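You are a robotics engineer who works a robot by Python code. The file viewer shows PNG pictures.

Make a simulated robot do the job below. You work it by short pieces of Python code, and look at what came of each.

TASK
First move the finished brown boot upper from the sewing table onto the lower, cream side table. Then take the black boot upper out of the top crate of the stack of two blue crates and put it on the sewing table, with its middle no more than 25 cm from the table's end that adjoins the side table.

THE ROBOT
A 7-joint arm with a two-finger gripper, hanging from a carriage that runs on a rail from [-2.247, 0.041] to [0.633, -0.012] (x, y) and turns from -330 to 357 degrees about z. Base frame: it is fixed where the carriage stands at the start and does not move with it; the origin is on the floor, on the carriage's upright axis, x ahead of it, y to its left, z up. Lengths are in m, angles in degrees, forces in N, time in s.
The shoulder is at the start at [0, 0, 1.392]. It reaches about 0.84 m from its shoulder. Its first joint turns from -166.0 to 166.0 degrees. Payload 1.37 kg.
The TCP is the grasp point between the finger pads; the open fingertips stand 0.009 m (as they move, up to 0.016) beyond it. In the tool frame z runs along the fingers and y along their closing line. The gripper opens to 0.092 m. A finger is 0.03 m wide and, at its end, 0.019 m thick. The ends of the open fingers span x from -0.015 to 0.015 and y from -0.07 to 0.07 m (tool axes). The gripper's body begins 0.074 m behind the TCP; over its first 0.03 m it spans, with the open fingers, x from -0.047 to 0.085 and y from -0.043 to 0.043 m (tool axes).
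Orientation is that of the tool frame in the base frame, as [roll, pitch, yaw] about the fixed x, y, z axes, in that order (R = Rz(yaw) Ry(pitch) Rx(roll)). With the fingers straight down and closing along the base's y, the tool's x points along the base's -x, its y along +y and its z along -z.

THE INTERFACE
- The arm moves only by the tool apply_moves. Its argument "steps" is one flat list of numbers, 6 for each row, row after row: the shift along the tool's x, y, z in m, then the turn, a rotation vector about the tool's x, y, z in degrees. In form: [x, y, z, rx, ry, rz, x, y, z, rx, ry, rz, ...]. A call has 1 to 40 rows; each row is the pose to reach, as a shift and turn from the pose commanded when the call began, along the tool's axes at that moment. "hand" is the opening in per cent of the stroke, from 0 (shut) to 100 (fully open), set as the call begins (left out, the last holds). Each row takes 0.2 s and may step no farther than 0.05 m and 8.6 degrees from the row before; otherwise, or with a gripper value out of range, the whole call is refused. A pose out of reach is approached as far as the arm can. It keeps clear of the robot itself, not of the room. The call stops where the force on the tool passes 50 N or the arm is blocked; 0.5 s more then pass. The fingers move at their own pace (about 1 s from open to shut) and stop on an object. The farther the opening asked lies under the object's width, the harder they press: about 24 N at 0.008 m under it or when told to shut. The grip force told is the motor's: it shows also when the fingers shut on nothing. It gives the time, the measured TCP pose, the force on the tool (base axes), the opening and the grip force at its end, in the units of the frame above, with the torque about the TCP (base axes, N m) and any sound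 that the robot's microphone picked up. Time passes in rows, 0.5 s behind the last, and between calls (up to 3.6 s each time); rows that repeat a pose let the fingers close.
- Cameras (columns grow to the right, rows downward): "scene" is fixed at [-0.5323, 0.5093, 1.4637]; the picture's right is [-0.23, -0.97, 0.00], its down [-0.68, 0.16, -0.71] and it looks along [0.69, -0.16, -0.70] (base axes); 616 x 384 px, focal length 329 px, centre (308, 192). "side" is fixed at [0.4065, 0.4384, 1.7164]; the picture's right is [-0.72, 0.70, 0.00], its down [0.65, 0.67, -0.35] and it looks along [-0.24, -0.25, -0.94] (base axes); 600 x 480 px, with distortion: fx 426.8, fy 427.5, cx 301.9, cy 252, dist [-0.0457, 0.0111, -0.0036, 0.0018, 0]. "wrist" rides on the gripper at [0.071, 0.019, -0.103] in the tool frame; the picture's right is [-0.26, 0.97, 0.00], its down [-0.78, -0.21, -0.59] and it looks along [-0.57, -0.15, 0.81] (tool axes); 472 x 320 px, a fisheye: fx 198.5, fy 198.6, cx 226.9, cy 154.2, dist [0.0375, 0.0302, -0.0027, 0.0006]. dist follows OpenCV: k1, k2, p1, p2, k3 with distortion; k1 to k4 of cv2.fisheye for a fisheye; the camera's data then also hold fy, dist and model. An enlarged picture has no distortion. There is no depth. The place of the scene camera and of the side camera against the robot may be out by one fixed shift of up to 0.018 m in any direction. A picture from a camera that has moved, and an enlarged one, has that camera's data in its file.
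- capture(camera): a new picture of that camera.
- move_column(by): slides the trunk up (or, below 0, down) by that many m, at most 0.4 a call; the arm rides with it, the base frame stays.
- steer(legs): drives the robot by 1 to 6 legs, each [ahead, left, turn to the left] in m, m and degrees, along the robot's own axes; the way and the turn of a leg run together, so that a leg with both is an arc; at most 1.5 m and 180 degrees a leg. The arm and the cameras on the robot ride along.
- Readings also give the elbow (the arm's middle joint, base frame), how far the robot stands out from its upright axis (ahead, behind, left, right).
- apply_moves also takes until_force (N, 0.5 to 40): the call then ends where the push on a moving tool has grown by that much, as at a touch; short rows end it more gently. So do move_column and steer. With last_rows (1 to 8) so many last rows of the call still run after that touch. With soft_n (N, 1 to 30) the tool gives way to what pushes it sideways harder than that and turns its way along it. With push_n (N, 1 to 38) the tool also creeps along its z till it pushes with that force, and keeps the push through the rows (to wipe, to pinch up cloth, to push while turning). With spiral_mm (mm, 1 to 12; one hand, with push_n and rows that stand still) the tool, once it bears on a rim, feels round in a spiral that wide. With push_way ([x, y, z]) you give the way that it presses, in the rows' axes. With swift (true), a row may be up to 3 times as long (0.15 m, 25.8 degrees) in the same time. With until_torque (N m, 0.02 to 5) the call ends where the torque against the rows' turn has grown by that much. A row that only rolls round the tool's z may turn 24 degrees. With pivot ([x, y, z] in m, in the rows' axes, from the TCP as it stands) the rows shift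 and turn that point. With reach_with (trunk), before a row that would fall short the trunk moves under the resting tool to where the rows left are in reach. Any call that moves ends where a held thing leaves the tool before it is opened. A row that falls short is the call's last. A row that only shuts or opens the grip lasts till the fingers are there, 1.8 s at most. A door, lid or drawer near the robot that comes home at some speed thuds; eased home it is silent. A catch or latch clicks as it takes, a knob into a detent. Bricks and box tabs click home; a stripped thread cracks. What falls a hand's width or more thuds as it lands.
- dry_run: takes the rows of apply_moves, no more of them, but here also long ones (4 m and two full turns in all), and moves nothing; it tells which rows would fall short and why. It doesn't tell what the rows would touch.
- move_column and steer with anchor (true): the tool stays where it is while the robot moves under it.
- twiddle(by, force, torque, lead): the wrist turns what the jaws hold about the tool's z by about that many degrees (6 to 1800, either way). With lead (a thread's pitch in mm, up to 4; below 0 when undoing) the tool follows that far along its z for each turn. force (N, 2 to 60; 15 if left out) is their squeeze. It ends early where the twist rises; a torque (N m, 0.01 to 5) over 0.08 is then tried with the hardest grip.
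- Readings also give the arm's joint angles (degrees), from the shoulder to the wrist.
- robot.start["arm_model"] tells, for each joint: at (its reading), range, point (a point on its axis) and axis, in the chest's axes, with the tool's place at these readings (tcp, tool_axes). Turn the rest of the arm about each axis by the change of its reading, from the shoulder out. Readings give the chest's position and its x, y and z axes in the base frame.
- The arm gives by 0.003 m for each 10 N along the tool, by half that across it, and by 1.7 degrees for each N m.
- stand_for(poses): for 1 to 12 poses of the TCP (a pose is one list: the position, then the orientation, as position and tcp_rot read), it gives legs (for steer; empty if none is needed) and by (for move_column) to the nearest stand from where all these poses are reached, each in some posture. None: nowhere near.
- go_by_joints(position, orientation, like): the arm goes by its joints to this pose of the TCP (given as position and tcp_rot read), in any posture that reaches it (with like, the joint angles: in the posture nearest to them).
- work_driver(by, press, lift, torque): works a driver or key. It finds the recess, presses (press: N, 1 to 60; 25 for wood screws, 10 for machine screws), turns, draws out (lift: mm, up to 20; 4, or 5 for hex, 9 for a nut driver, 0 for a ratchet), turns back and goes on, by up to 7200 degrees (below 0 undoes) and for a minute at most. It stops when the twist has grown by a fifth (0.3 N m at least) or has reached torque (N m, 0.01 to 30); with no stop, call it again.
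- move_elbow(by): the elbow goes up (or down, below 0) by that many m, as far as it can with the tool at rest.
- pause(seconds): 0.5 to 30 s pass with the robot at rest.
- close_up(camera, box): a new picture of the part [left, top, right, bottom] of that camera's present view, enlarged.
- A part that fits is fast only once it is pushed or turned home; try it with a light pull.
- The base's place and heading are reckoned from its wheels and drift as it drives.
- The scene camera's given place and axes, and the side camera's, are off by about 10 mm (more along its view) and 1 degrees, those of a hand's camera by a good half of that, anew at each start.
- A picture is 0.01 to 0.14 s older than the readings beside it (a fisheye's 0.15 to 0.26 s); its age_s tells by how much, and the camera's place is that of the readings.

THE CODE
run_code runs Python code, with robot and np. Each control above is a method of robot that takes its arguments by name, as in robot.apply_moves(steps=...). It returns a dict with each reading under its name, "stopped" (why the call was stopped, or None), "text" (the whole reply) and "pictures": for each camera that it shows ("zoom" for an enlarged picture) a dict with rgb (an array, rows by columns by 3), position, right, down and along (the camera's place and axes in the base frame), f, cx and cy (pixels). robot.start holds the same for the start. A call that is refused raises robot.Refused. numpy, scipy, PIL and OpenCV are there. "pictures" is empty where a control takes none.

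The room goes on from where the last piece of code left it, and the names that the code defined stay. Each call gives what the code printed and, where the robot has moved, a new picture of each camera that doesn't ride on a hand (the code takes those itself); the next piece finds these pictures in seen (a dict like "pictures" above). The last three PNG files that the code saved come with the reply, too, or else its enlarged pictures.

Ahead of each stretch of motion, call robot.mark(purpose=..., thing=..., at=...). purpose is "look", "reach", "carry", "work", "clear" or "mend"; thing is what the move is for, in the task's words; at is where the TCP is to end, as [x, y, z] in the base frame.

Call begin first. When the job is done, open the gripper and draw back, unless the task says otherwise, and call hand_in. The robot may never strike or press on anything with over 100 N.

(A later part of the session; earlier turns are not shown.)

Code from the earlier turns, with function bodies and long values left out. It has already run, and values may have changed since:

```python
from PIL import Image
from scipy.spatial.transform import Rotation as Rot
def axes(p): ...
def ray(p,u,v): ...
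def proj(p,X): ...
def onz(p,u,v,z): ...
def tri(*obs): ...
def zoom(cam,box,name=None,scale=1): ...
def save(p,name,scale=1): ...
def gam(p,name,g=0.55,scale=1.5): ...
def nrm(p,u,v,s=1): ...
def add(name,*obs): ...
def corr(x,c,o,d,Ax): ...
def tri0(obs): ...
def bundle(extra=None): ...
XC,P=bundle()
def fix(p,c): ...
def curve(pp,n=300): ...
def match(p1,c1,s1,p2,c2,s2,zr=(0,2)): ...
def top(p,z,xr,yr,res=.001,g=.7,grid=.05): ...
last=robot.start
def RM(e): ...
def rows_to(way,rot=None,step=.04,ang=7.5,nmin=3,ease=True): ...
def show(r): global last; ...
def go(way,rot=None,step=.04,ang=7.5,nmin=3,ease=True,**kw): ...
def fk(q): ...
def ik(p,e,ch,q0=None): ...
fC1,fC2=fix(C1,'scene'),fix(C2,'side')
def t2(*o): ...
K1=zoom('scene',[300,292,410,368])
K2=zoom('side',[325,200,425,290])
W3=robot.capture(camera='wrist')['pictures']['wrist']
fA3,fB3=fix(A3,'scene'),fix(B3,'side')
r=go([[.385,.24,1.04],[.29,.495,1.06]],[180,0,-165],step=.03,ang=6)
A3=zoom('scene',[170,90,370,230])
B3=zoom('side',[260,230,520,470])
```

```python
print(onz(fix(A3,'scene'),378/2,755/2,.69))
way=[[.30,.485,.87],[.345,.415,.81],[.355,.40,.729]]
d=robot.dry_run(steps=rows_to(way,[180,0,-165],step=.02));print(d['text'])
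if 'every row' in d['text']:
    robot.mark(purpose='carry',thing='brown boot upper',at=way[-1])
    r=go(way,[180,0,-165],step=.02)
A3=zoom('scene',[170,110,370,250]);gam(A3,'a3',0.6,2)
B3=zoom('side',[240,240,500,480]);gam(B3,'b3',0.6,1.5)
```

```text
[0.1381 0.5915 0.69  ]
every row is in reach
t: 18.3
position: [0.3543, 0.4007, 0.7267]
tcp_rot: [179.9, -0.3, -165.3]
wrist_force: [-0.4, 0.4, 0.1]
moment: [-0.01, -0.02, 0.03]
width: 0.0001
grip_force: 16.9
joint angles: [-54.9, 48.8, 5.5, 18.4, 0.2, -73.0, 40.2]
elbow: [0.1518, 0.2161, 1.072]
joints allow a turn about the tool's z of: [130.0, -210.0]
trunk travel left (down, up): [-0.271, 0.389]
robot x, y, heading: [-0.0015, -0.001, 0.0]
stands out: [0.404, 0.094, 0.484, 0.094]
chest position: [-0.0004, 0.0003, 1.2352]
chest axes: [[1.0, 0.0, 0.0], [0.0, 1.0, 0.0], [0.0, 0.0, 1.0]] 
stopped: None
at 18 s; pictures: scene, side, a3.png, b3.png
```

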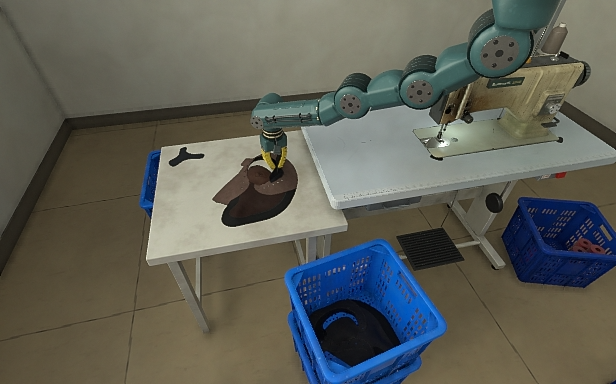

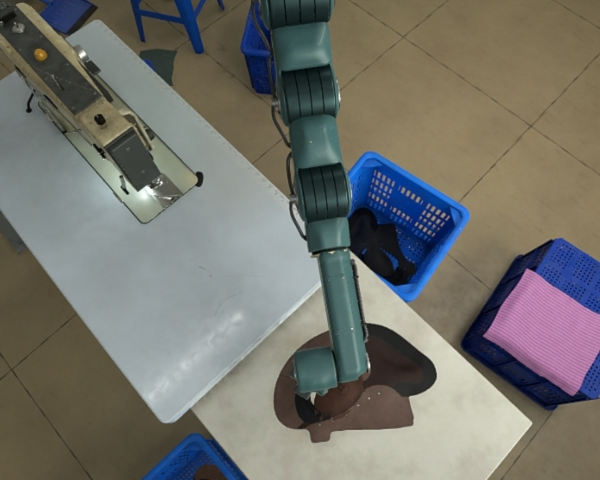

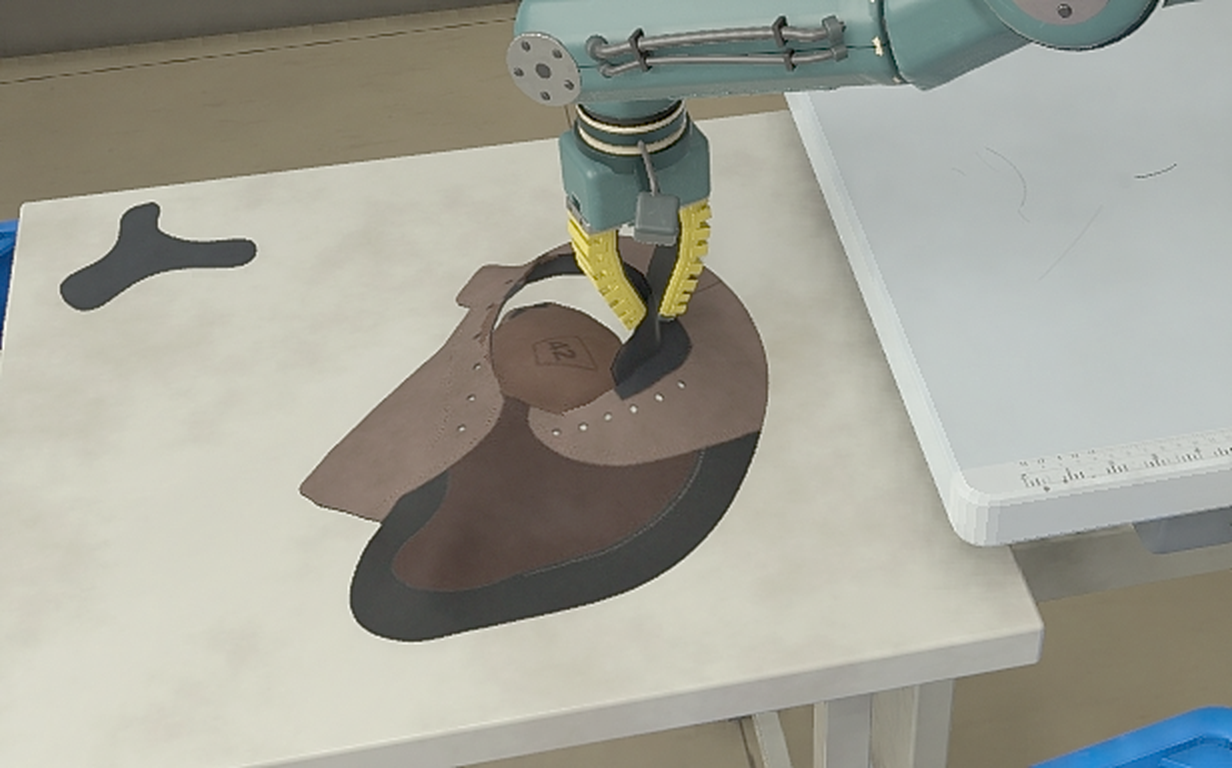

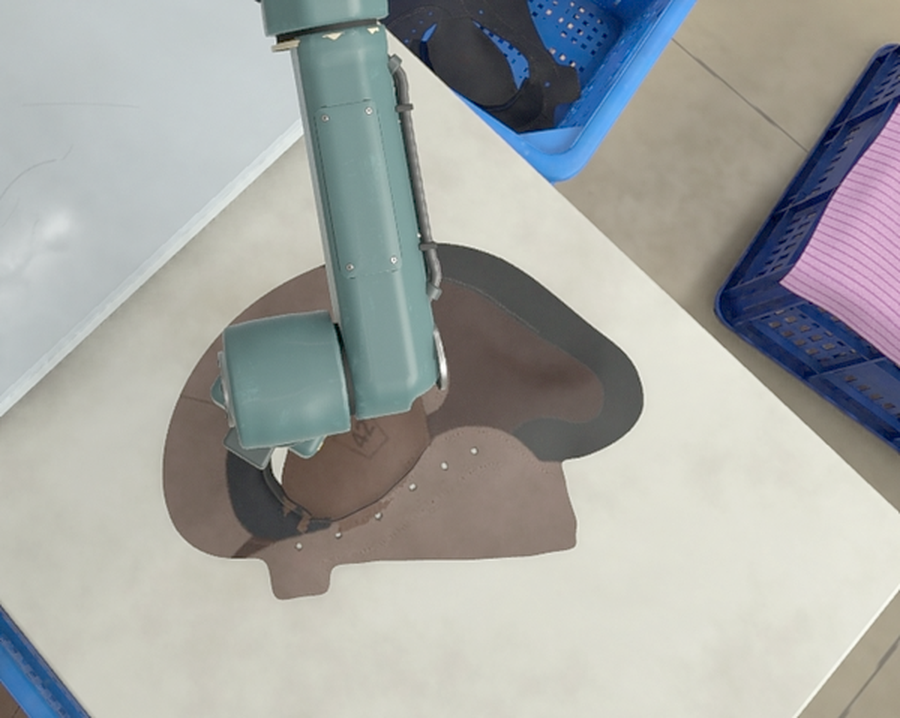

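```python
fK1,fK2=fix(K1,'scene'),fix(K2,'side')
kh=[((702,535),(636,406)),((627,520),(673,467)),((546,518),(727,529)),((371,525),(876,646)),((280,505),(914,731)),((696,360),(489,472)),((679,313),(455,504)),((658,268),(429,537)),((635,226),(402,574)),((652,350),(511,510))]
for p,q in kh:print(t2((fK1,*p,2),(fK2,*q,2)))
rid=[(625,238),(570,200),(520,186),(470,184),(400,203),(330,252),(290,305),(282,350),(300,410)]
print('ridge')
match(fK2,[(460,580),(453,615),(457,650)],2,fK1,rid,2,(.25,.42))
match(fK2,[(680,822),(720,828),(760,815),(800,780),(825,740)],2,fK1,rid,2,(.25,.42))
print('tongue')
match(fK2,[(478,580),(490,650),(520,710),(640,790),(710,808),(770,795)],2,fK1,[(650,348),(590,280),(545,251),(480,254),(400,295),(345,340),(312,380)],2,(.25,.42))
for u,v in rid:print(onz(fK1,u/2,v/2,.345))
Image.fromarray(top(fC1,.57,(-.38,.14),(0,.52),res=.0007)).save('t1.png')
Image.fromarray(top(fC1,.34,(-.38,.14),(0,.52),res=.0007,g=.4)).save('t2.png')
```

```text
(array([-0.1649,  0.2203,  0.3188]), [0.0023, 0.0023])
(array([-0.1556,  0.2438,  0.3229]), [0.0021, 0.0021])
(array([-0.1499,  0.2708,  0.3273]), [0.0021, 0.0021])
(array([-0.145 ,  0.3318,  0.3475]), [0.0025, 0.0025])
(array([-0.1317,  0.3587,  0.3478]), [0.0023, 0.0023])
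(array([-0.1115,  0.2027,  0.3253]), [0.0023, 0.0023])
(array([-0.095 ,  0.2027,  0.3265]), [0.0021, 0.0021])
(array([-0.0794,  0.205 ,  0.33  ]), [0.0021, 0.0021])
(array([-0.0636,  0.2077,  0.3311]), [0.002, 0.002])
(array([-0.1056,  0.217 ,  0.3282]), [0.0023, 0.0023])
ridge
(460, 580) [583. 206.] [-0.0647  0.2286  0.3598]
(453, 615) [559. 196.] [-0.0565  0.234   0.3541]
(457, 650) [530. 188.] [-0.0498  0.2422  0.3509]
(680, 822) [301. 285.] [-0.06    0.3283  0.3413]
(720, 828) [282. 337.] [-0.0712  0.3376  0.3299]
(720, 828) [291. 393.] [-0.0802  0.3358  0.304 ]
(825, 740) [283. 330.] [-0.0937  0.346   0.3896]
(825, 740) [295. 401.] [-0.105   0.3441  0.3599]
tongue
(478, 580) [589. 279.] [-0.0784  0.2284  0.3322]
(490, 650) [525. 248.] [-0.0629  0.2471  0.3341]
(520, 710) [465. 259.] [-0.0578  0.2663  0.3248]
(640, 790) [354. 331.] [-0.0685  0.31    0.3136]
[-0.0729  0.2143  0.345 ]
[-0.0552  0.2283  0.345 ]
[-0.0461  0.2437  0.345 ]
[-0.0411  0.2605  0.345 ]
[-0.0418  0.2866  0.345 ]
[-0.0529  0.3155  0.345 ]
[-0.0675  0.3342  0.345 ]
[-0.0818  0.3411  0.345 ]
[-0.1028  0.3408  0.345 ]
at 18 s; pictures: t1.png, t2.png
```

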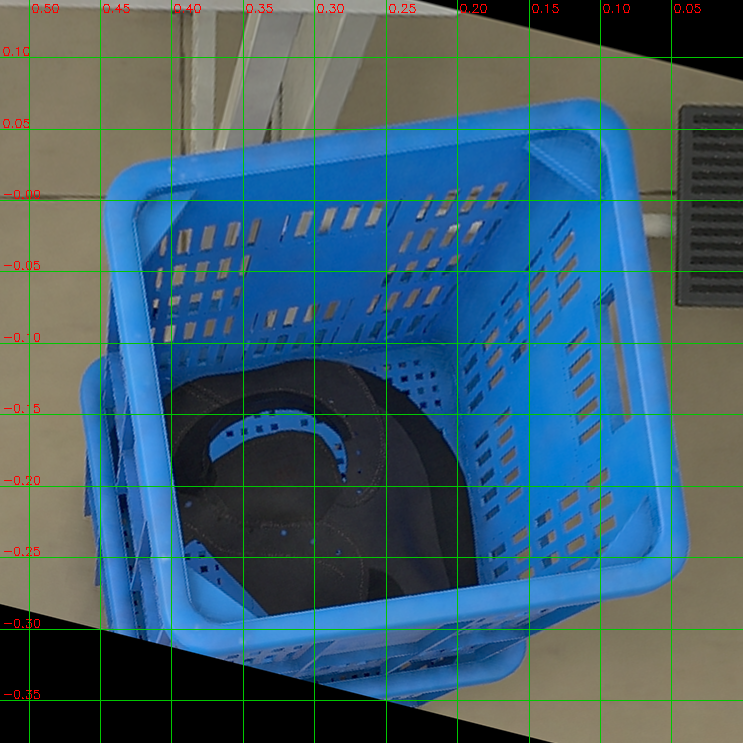

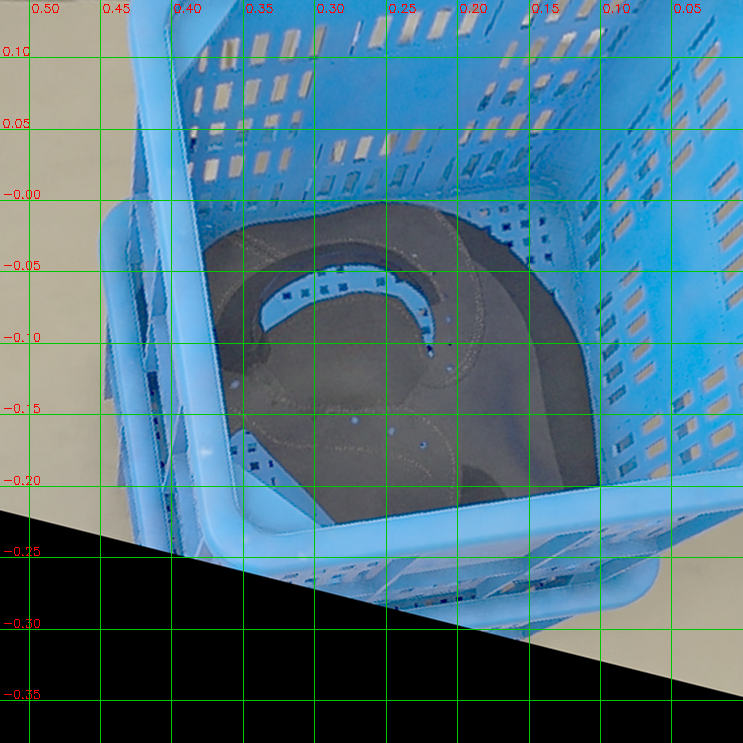

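```python
def ori(az,tilt):
    a=np.radians(az);return Rot.from_rotvec(np.array([-np.sin(a),np.cos(a),0])*np.radians(-tilt))*RM([180,0,-90+az])
RG=ori(7,8)
way=[[.352,.40,.87],[.10,.38,.86],[-.065,.30,.80],[-.062,.273,.655]]
d=robot.dry_run(steps=rows_to(way,RG,step=.045));print(d['text'])
print(ik(np.array([-.045,.275,.33]),RG.as_euler('xyz',degrees=True),np.array([0,0,1.015])))
if 'every row' in d['text']:
    robot.mark(purpose='clear',thing='brown boot upper',at=[.353,.40,.79])
    show(robot.apply_moves(steps=[0]*6+[0]*6+[0]*6+rows_to([[.353,.40,.79]],step=.025),hand=55))
A3=zoom('scene',[170,110,370,250]);gam(A3,'a3',0.6,1.5)
```

```text
every row is in reach
(array([-118.,  -13.,   27.,   46.,   -8.,  -63.,   25.]), 0.0)
t: 20.6
position: [0.3517, 0.3996, 0.7896]
tcp_rot: [179.9, -0.2, -165.3]
wrist_force: [-0.2, 0.6, -0.3]
moment: [0.0, 0.02, 0.0]
width: 0.0515
grip_force: 1.8
joint angles: [-55.1, 33.9, 25.7, 28.5, 0.1, -88.3, 40.4]
elbow: [0.1381, 0.1946, 1.0566]
joints allow a turn about the tool's z of: [130.0, -210.0]
trunk travel left (down, up): [-0.271, 0.389]
robot x, y, heading: [-0.0015, -0.001, 0.0]
stands out: [0.402, 0.094, 0.475, 0.094]
chest position: [-0.0003, 0.0002, 1.2352]
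chest axes: [[1.0, 0.0, 0.0], [0.0, 1.0, 0.0], [0.0, 0.0, 1.0]] 
stopped: None
at 21 s; pictures: scene, side, a3.png
```

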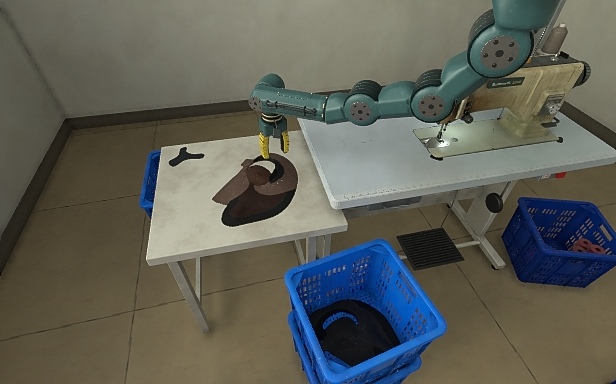

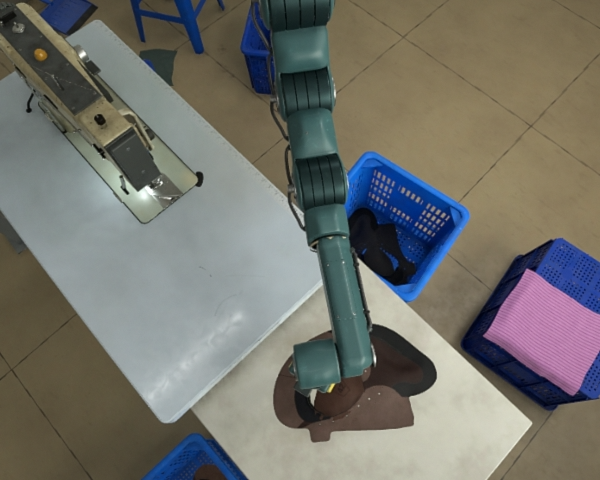

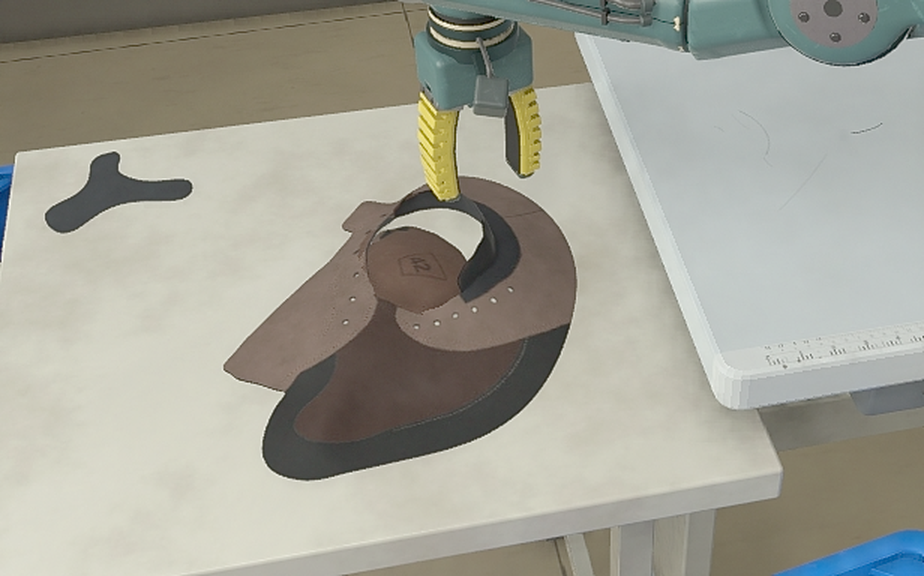

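```python
way=[[.22,.40,.825],[-.06,.35,.81],[-.062,.273,.645]]
d=robot.dry_run(steps=rows_to(way,RG,step=.045));print(d['text'])
if 'every row' in d['text']:
    robot.mark(purpose='reach',thing='black boot upper',at=[-.045,.275,.335])
    go(way,RG,step=.045)
W5=robot.capture(camera='wrist')['pictures']['wrist'];gam(W5,'w3',.6,2.5)
W6=zoom('wrist',[170,0,330,140]);gam(W6,'w4',.4,2)
print(fk(last['joint angles'])[2]+last['chest position'])
```

```text
every row is in reach
t: 24.1
position: [-0.0604, 0.2725, 0.6457]
tcp_rot: [-171.9, 0.0, -83.0]
wrist_force: [-0.2, -0.4, -0.4]
moment: [0.01, -0.04, 0.02]
width: 0.0515
grip_force: 2.3
joint angles: [-120.9, -27.1, 40.2, 65.3, -7.4, -81.9, 25.2]
elbow: [0.0018, -0.0026, 0.9533]
joints allow a turn about the tool's z of: [140.0, -190.0]
trunk travel left (down, up): [-0.271, 0.389]
robot x, y, heading: [-0.0015, -0.001, 0.0]
stands out: [0.33, 0.192, 0.32, 0.142]
chest position: [-0.0003, 0.0004, 1.2352]
chest axes: [[1.0, 0.0, 0.0], [0.0, 1.0, 0.0001], [0.0, -0.0001, 1.0]] 
stopped: None
[[-0.0003  0.0004  1.3335]
 [-0.0003  0.0004  1.2352]
 [ 0.0362 -0.0605  1.0965]
 [ 0.0005 -0.0009  0.9526]
 [-0.0428  0.0714  0.8995]
 [-0.0918  0.27    0.8673]
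 [-0.082   0.271   0.798 ]]
at 24 s; pictures: scene, side, w3.png, w4.png
```

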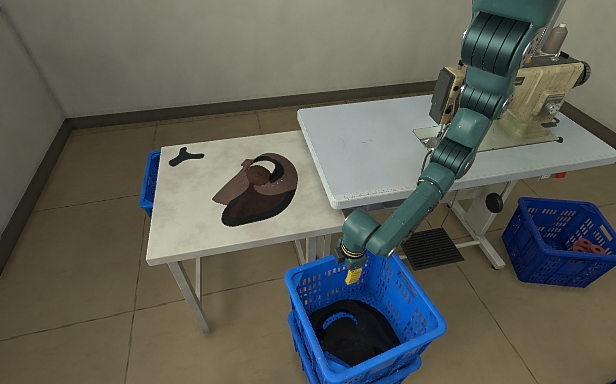

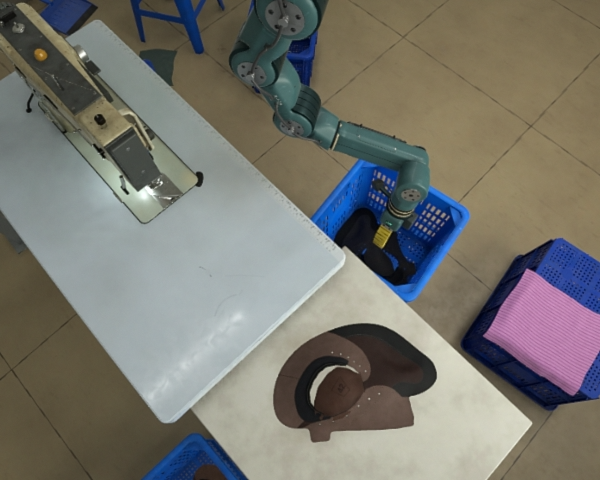

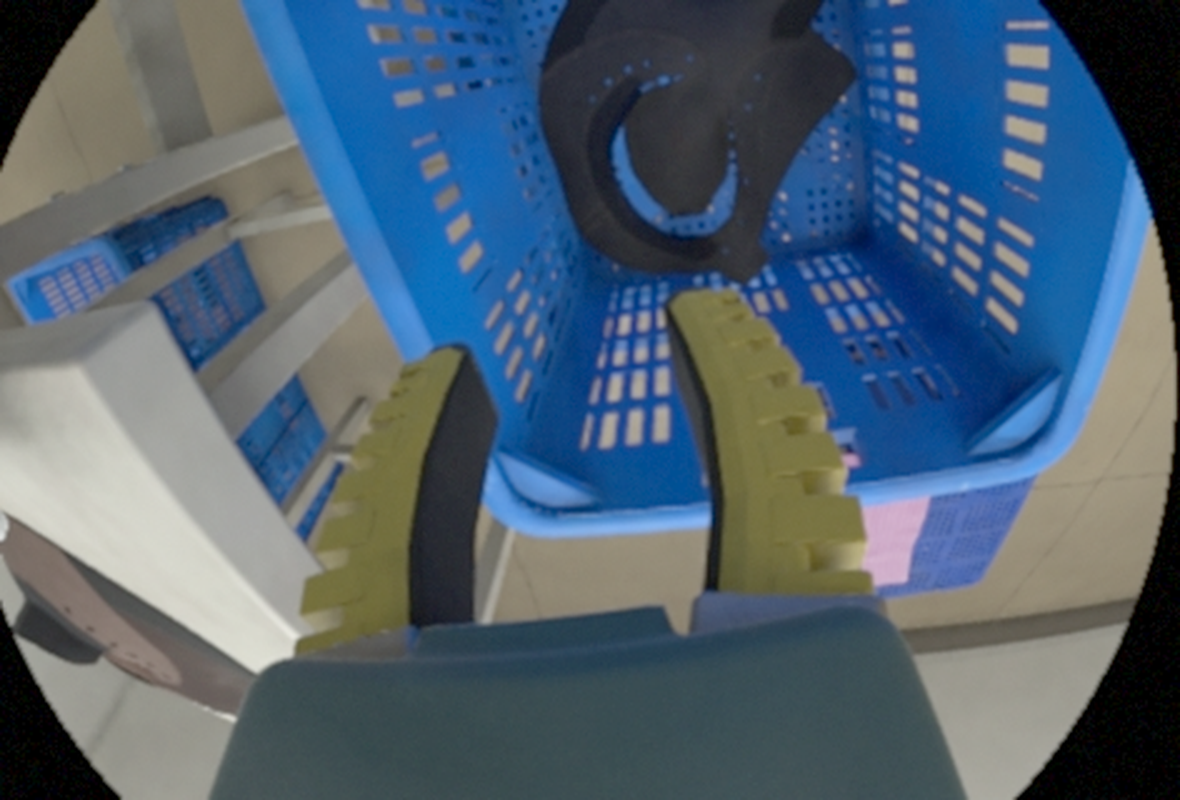

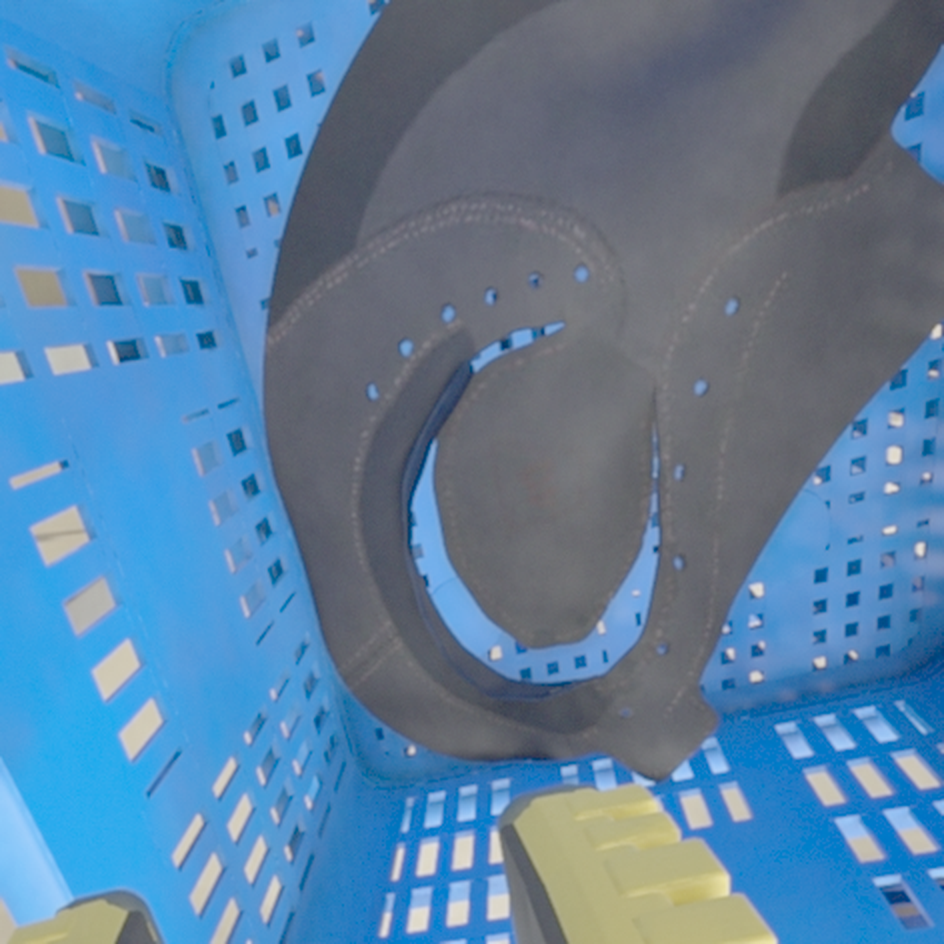

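```python
fW6=fix(W6,'wrist')
kw=[(732,305),(701,387),(679,471),(662,649),(627,712),(582,273),(535,280),(491,296),(448,313),(565,324)]
for (p,q),w_ in zip(kh,kw):print(t2((fK1,*p,2),(fK2,*q,2),(fW6,*w_,2)))
fW5=fix(W5,'wrist')
print('rim',[onz(fW5,u/2.5,v/2.5,.57) for u,v in ((270,0),(350,190),(430,330))])
robot.mark(purpose='reach',thing='black boot upper',at=[-.045,.275,.335])
show(robot.move_column(by=-.185))
W7=zoom('wrist',[160,0,340,170]);gam(W7,'w4',.45,2)
K3=zoom('scene',[275,215,455,384],'c1',1.5)
```

```text
(array([-0.1673,  0.2205,  0.3213]), [0.0021, 0.0043, 0.0045])
(array([-0.1581,  0.244 ,  0.3254]), [0.0022, 0.0042, 0.0047])
(array([-0.1523,  0.2709,  0.3293]), [0.0022, 0.004, 0.0043])
(array([-0.1474,  0.3323,  0.3504]), [0.0027, 0.0043, 0.0044])
(array([-0.1345,  0.3589,  0.3499]), [0.0026, 0.0043, 0.0049])
(array([-0.114 ,  0.2029,  0.3266]), [0.0026, 0.0039, 0.0045])
(array([-0.0975,  0.2027,  0.3272]), [0.0027, 0.0036, 0.0045])
(array([-0.0819,  0.205 ,  0.3302]), [0.0028, 0.0034, 0.0043])
(array([-0.0661,  0.2077,  0.331 ]), [0.0029, 0.0032, 0.0044])
(array([-0.1081,  0.2172,  0.3292]), [0.0027, 0.0038, 0.0045])
rim [array([0.046 , 0.1478, 0.57  ]), array([0.0346, 0.2286, 0.57  ]), array([0.0181, 0.2965, 0.57  ])]
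t: 28.5
position: [-0.0589, 0.2717, 0.4627]
tcp_rot: [-172.0, 0.1, -83.1]
wrist_force: [0.1, 0.0, 0.2]
moment: [0.0, 0.01, -0.04]
width: 0.0515
grip_force: 2.4
joint angles: [-120.9, -27.0, 39.8, 65.6, -7.4, -81.7, 25.2]
elbow: [0.005, -0.0008, 0.7713]
trunk travel left (down, up): [-0.086, 0.574]
robot x, y, heading: [-0.0015, -0.001, 0.0]
stands out: [0.33, 0.191, 0.319, 0.142]
chest position: [-0.0006, -0.0006, 1.0515]
chest axes: [[1.0, 0.0, 0.0], [0.0, 1.0, -0.0001], [0.0, 0.0001, 1.0]] 
stopped: None
at 28 s; pictures: scene, side, w4.png, c1.png
```

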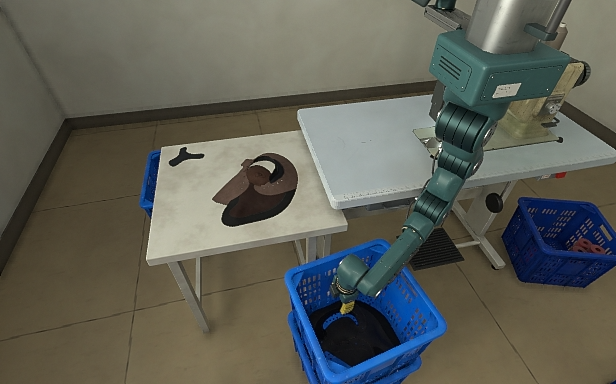

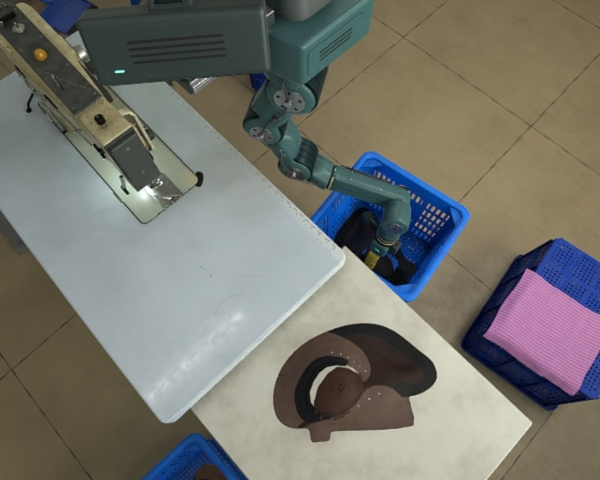

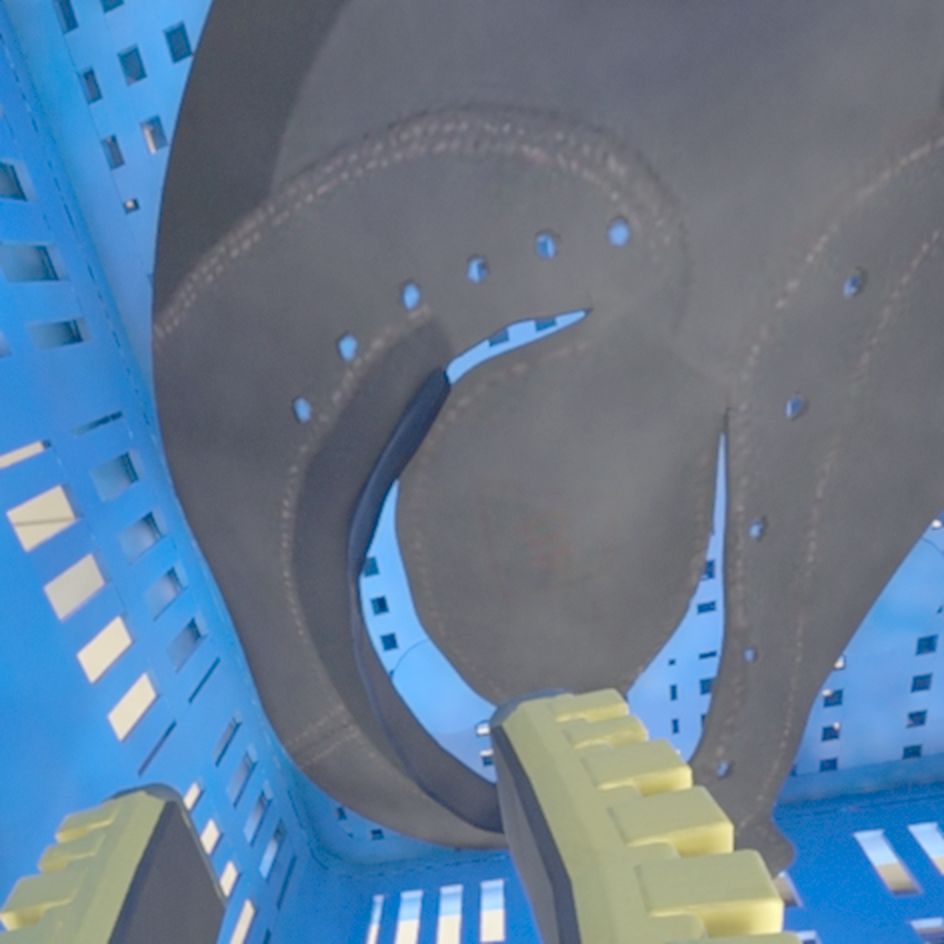

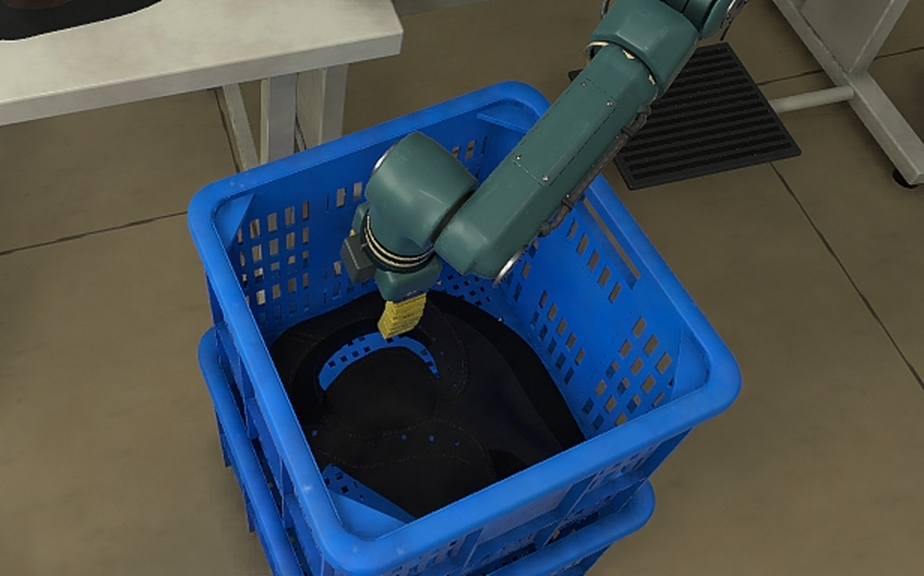

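```python
k7=[(853,284),(795,407),(757,529),(723,769),None,(619,232),(546,245),(477,269),(411,295),(590,312)]
for i,((p,q),w_,w7) in enumerate(zip(kh,kw,k7)):
    add('k%d'%i,('scene',K1,*p,2,.0007),('side',K2,*q,2,.0007),('wrist',W6,*w_,2,.002))
    if w7:add('k%d'%i,('wrist',W7,*w7,2,.004))
add('k10',('scene',K1,596,189,2,.0007),('wrist',W6,406,348,2,.002),('wrist',W7,347,347,2,.004))
add('k11',('scene',K1,550,165,2,.0007),('wrist',W6,372,392,2,.002),('wrist',W7,302,409,2,.004))
XC_old=XC.copy();XC,P=bundle()
for n in P:
    if n[0]!='h':print(n,P[n])
fK1,fK2,fW6,fW7=fix(K1,'scene'),fix(K2,'side'),fix(W6,'wrist'),fix(W7,'wrist')
print('ridge')
r7=[(440,375),(400,430),(368,490),(352,550),(355,620),(372,700),(405,765),(450,810)]
T2=match(fW7,r7,2,fK1,rid,2,(.28,.42));print(proj(fW6,T2)*2)
print('inner edge')
I2=match(fW7,[(450,383),(420,445),(385,505),(363,570),(370,630),(400,695),(450,752)],2,fK1,[(612,250),(570,226),(530,212),(480,204),(420,218),(360,254),(315,297),(293,345)],2,(.28,.42));print(proj(fW6,I2)*2)
print('stitch')
O2=match(fW7,[(390,338),(335,398),(298,460),(285,550),(298,630),(335,705)],2,fK1,[(620,215),(570,185),(520,166),(470,160),(410,170),(350,197),(295,237),(240,285)],2,(.28,.42))
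print('tongue')
G2=match(fW7,[(400,480),(400,550),(420,620),(465,680)],2,fK1,[(650,348),(590,280),(545,251),(480,254),(400,295),(345,340),(312,380)],2,(.25,.42))
print('outer edge')
E2=match(fW7,[(153,330),(160,440),(190,530),(230,620),(260,700),(285,748)],2,fK1,[(620,81),(560,73),(480,78),(400,108),(300,155),(230,180),(185,208),(150,250)],2,(.25,.42))
```

```text
cost 57.647927889946956 386
scene [-0.0083  0.0004 -0.0089] [-0.0182  1.3935  0.5009]
side [-0.0017  0.0074  0.0171] [ 0.057  -0.2762  0.7692]
wrist [-0.0002  0.0013  0.0009] [ 1.127  -0.561  -0.4079]
[0.0142 0.0706 0.0029]
cnl [0.0737 0.8151 0.6884]
cnr [0.0611 0.2298 0.6885]
cfl [0.6027 0.8062 0.6883]
sfar [0.6367 0.2483 0.758 ]
plate [ 0.3864 -0.1382  0.762 ]
tip [0.1636 0.1426 0.7624]
k0 [-0.1706  0.2175  0.3181]
k1 [-0.1613  0.2412  0.3225]
k2 [-0.1553  0.2684  0.327 ]
k3 [-0.1503  0.3299  0.3481]
k4 [-0.1373  0.3566  0.3481]
k5 [-0.1169  0.2     0.3245]
k6 [-0.1005  0.1999  0.3256]
k7 [-0.0847  0.2022  0.3289]
k8 [-0.069   0.2049  0.3301]
k9 [-0.111   0.2143  0.3273]
k10 [-0.0523  0.2134  0.3293]
k11 [-0.0378  0.2257  0.3254]
ridge
(440, 375) [611. 225.] [-0.076   0.2196  0.3535]
(400, 430) [576. 203.] [-0.0662  0.2292  0.3555]
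(368, 490) [533. 188.] [-0.057   0.2416  0.3539]
(352, 550) [490. 183.] [-0.051   0.2555  0.353 ]
(355, 620) [440. 189.] [-0.0495  0.2735  0.3544]
(450, 810) [401. 202.] [-0.0751  0.2994  0.4098]
(450, 810) [314. 268.] [-0.0721  0.3265  0.3688]
[[467.3679 360.4996]
 [441.3113 396.7727]
 [418.9202 438.7516]
 [406.6162 481.9933]
 [406.5386 533.5198]
 [472.3286 635.7505]
 [469.894  673.0139]]
inner edge
(450, 383) [602. 243.] [-0.0778  0.2224  0.3445]
(420, 445) [564. 224.] [-0.07    0.234   0.3495]
(385, 505) [519. 209.] [-0.0598  0.2471  0.3466]
(363, 570) [462. 206.] [-0.0512  0.2646  0.3405]
(370, 630) [406. 224.] [-0.05    0.2843  0.3337]
(450, 752) [415. 220.] [-0.0749  0.2936  0.3935]
(450, 752) [307. 310.] [-0.071   0.3271  0.3339]
[[473.136  367.3057]
 [453.058  408.676 ]
 [428.6883 451.6668]
 [411.1945 501.8328]
 [413.5274 550.7063]
 [472.0299 606.4474]
 [468.836  648.1822]]
stitch
(390, 338) [613. 210.] [-0.0638  0.2122  0.336 ]
(335, 398) [566. 183.] [-0.0477  0.2236  0.3302]
(298, 460) [515. 165.] [-0.0346  0.2376  0.3249]
(285, 550) [441. 163.] [-0.0252  0.2623  0.3202]
tongue
(400, 480) [513. 248.] [-0.0614  0.2471  0.3193]
(400, 550) [454. 263.] [-0.0589  0.268   0.3127]
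(420, 620) [366. 321.] [-0.0607  0.2997  0.287 ]
(420, 620) [332. 354.] [-0.0581  0.3102  0.2584]
(465, 680) [380. 309.] [-0.0771  0.3024  0.3341]
(465, 680) [319. 371.] [-0.0754  0.3221  0.2907]
outer edge
(153, 330) [560.  73.] [0.0073 0.2031 0.299 ]
(160, 440) [477.  79.] [0.0166 0.2321 0.2904]
(230, 620) [290. 159.] [0.0186 0.3037 0.257 ]
(260, 700) [244. 174.] [0.0044 0.327  0.2845]
(260, 700) [216. 187.] [0.0106 0.3357 0.2656]
(285, 748) [271. 165.] [-0.0155  0.3242  0.33  ]
(285, 748) [191. 203.] [-0.0015  0.3491  0.284 ]
at 28 s; pictures: none, as the robot has not moved
```

```python
G=[-.047,.273,.337]
way=[[-.052,.273,.39],G]
d=robot.dry_run(steps=rows_to(way,RG,step=.022));print(d['text'])
if 'every row' in d['text']:
    robot.mark(purpose='reach',thing='black boot upper',at=G)
    r=go(way,RG,step=.022,hand=48)
W3=robot.capture(camera='wrist')['pictures']['wrist'];gam(W3,'w3',.5,2.5)
```

```text
every row is in reach
t: 30.5
position: [-0.0477, 0.2725, 0.3375]
tcp_rot: [-172.0, 0.0, -83.1]
wrist_force: [0.6, -0.1, -0.4]
moment: [0.01, 0.0, 0.02]
width: 0.0456
grip_force: 2.1
joint angles: [-118.6, -5.2, 19.0, 39.4, -8.9, -56.5, 26.9]
elbow: [-0.0284, 0.0499, 0.7531]
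joints allow a turn about the tool's z of: [140.0, -200.0]
trunk travel left (down, up): [-0.091, 0.569]
robot x, y, heading: [-0.0015, -0.001, 0.0]
stands out: [0.33, 0.182, 0.32, 0.094]
chest position: [-0.0005, -0.0006, 1.0518]
chest axes: [[1.0, 0.0, 0.0], [0.0, 1.0, -0.0001], [0.0, 0.0001, 1.0]] 
stopped: None
at 30 s; pictures: scene, side, w3.png
```

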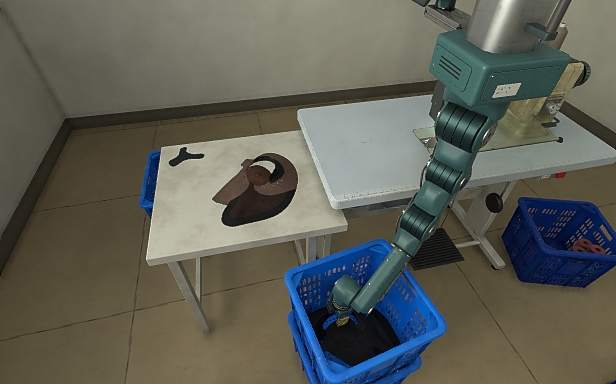

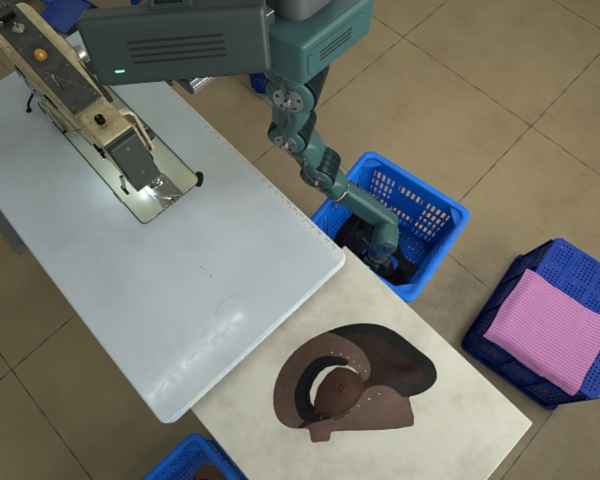

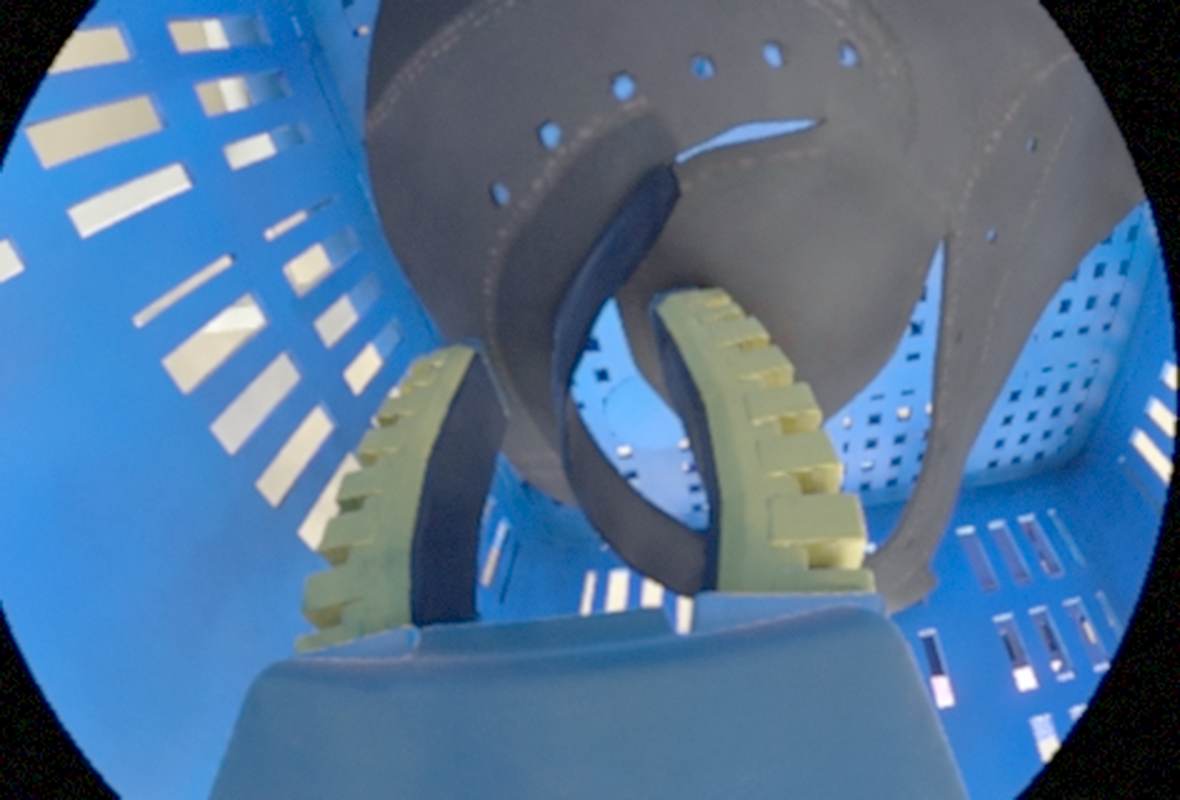

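```python
show(robot.apply_moves(steps=[0]*6,hand=0))
W3=robot.capture(camera='wrist')['pictures']['wrist'];gam(W3,'w3',.5,2)
robot.mark(purpose='carry',thing='black boot upper',at=[.43,.125,.80])
r=go([[-.055,.273,.39],[-.085,.268,.48]],ori(7,3),step=.02)
W4=robot.capture(camera='wrist')['pictures']['wrist'];gam(W4,'w4',.5,2)
K3=zoom('scene',[275,225,455,384]);gam(K3,'c1',.5,2)
```

```text
t: 31.4
position: [-0.0477, 0.2726, 0.3373]
tcp_rot: [-171.9, -0.1, -82.6]
wrist_force: [0.0, 0.7, 1.0]
mean force: [-0.11, -0.02, 0.39]
moment: [0.0, 0.02, 0.0]
width: 0.0002
grip_force: 18.0
joint angles: [-118.6, -5.2, 18.9, 39.4, -9.0, -56.4, 26.4]
elbow: [-0.0284, 0.0499, 0.7531]
joints allow a turn about the tool's z of: [140.0, -200.0]
trunk travel left (down, up): [-0.091, 0.569]
robot x, y, heading: [-0.0015, -0.001, 0.0]
stands out: [0.33, 0.182, 0.32, 0.094]
chest position: [-0.0006, -0.0005, 1.0517]
chest axes: [[1.0, 0.0, 0.0], [0.0, 1.0, 0.0], [0.0, 0.0, 1.0]] 
stopped: None
t: 33.7
position: [-0.0862, 0.27, 0.4788]
tcp_rot: [-176.9, -0.1, -83.3]
wrist_force: [-0.7, -0.2, -0.8]
moment: [0.04, -0.05, -0.02]
width: 0.0002
grip_force: 17.7
joint angles: [-122.0, -28.5, 42.1, 68.8, -2.7, -83.9, 25.6]
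elbow: [0.0036, -0.0055, 0.7722]
joints allow a turn about the tool's z of: [140.0, -190.0]
trunk travel left (down, up): [-0.091, 0.569]
robot x, y, heading: [-0.0015, -0.001, 0.0]
stands out: [0.33, 0.195, 0.319, 0.145]
chest position: [-0.0006, -0.0007, 1.0517]
chest axes: [[1.0, 0.0, 0.0], [0.0, 1.0, -0.0001], [0.0, 0.0001, 1.0]] 
stopped: None
at 34 s; pictures: scene, side, w3.png, w4.png, c1.png
```

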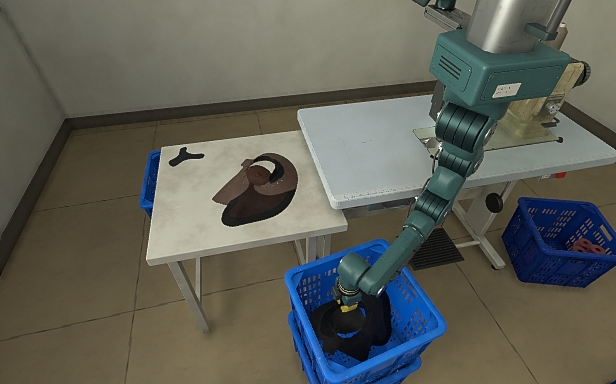

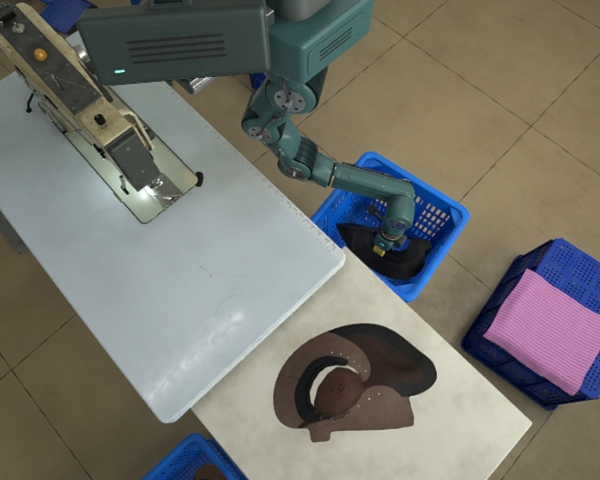

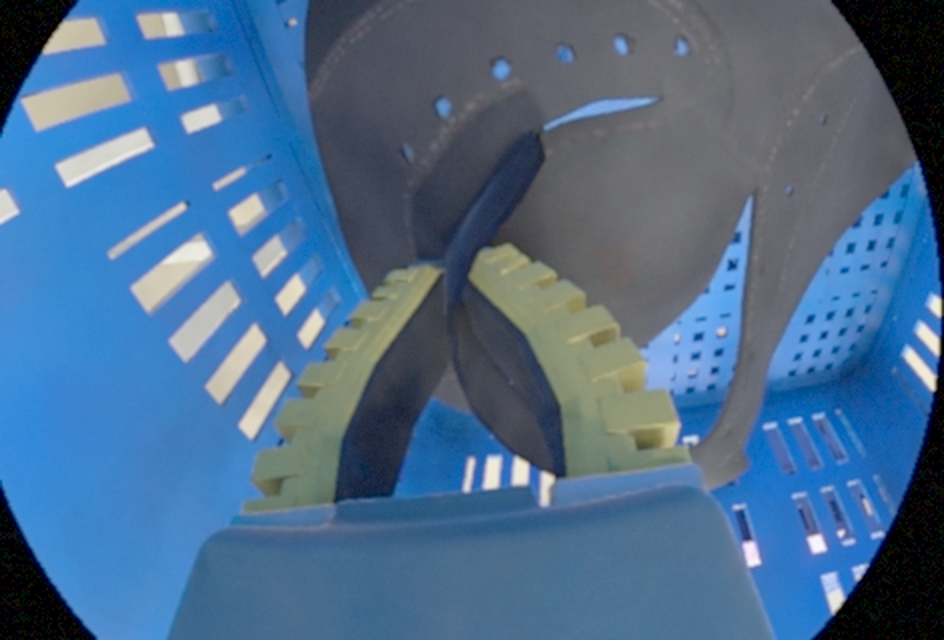

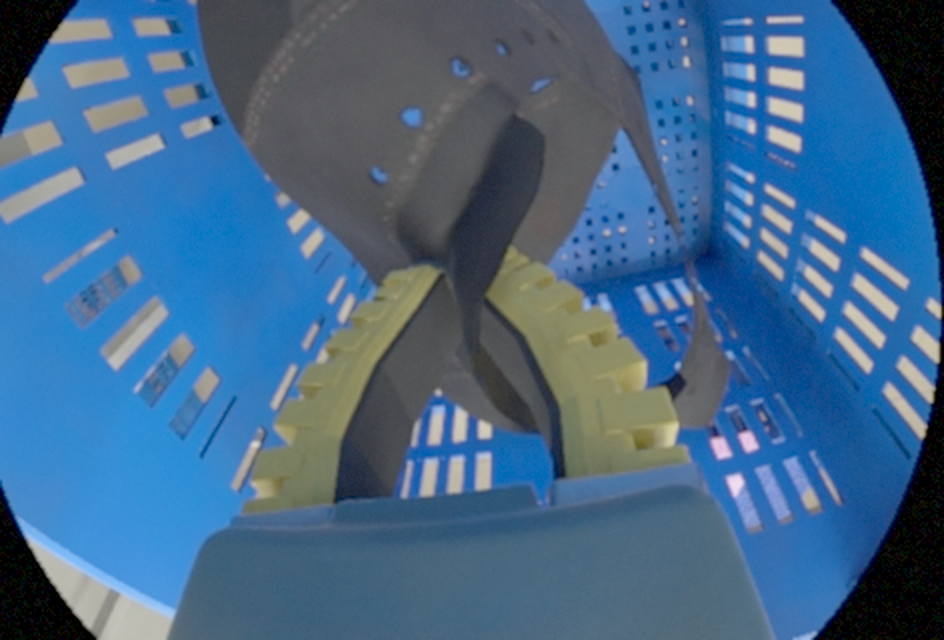

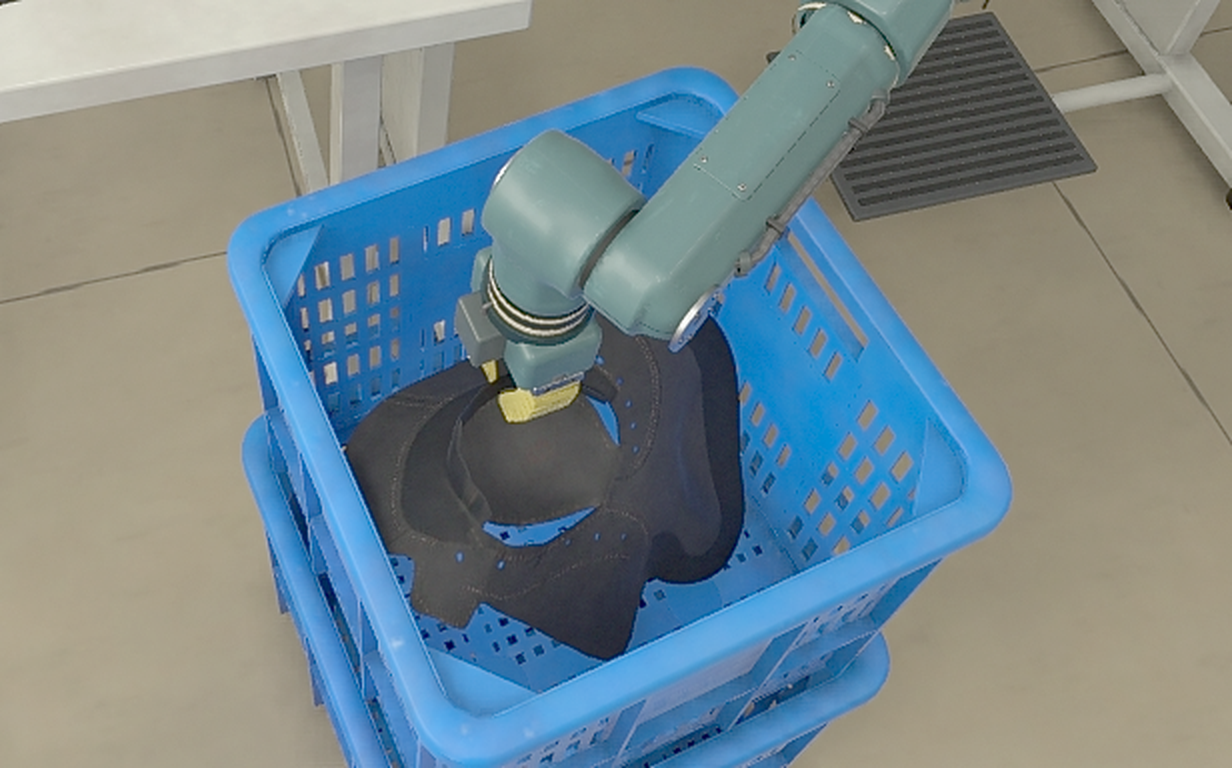

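```python
K4=zoom('side',[320,180,460,305]);gam(K4,'k2',.45,2)
```

```text
at 38 s; pictures: k2.png
```

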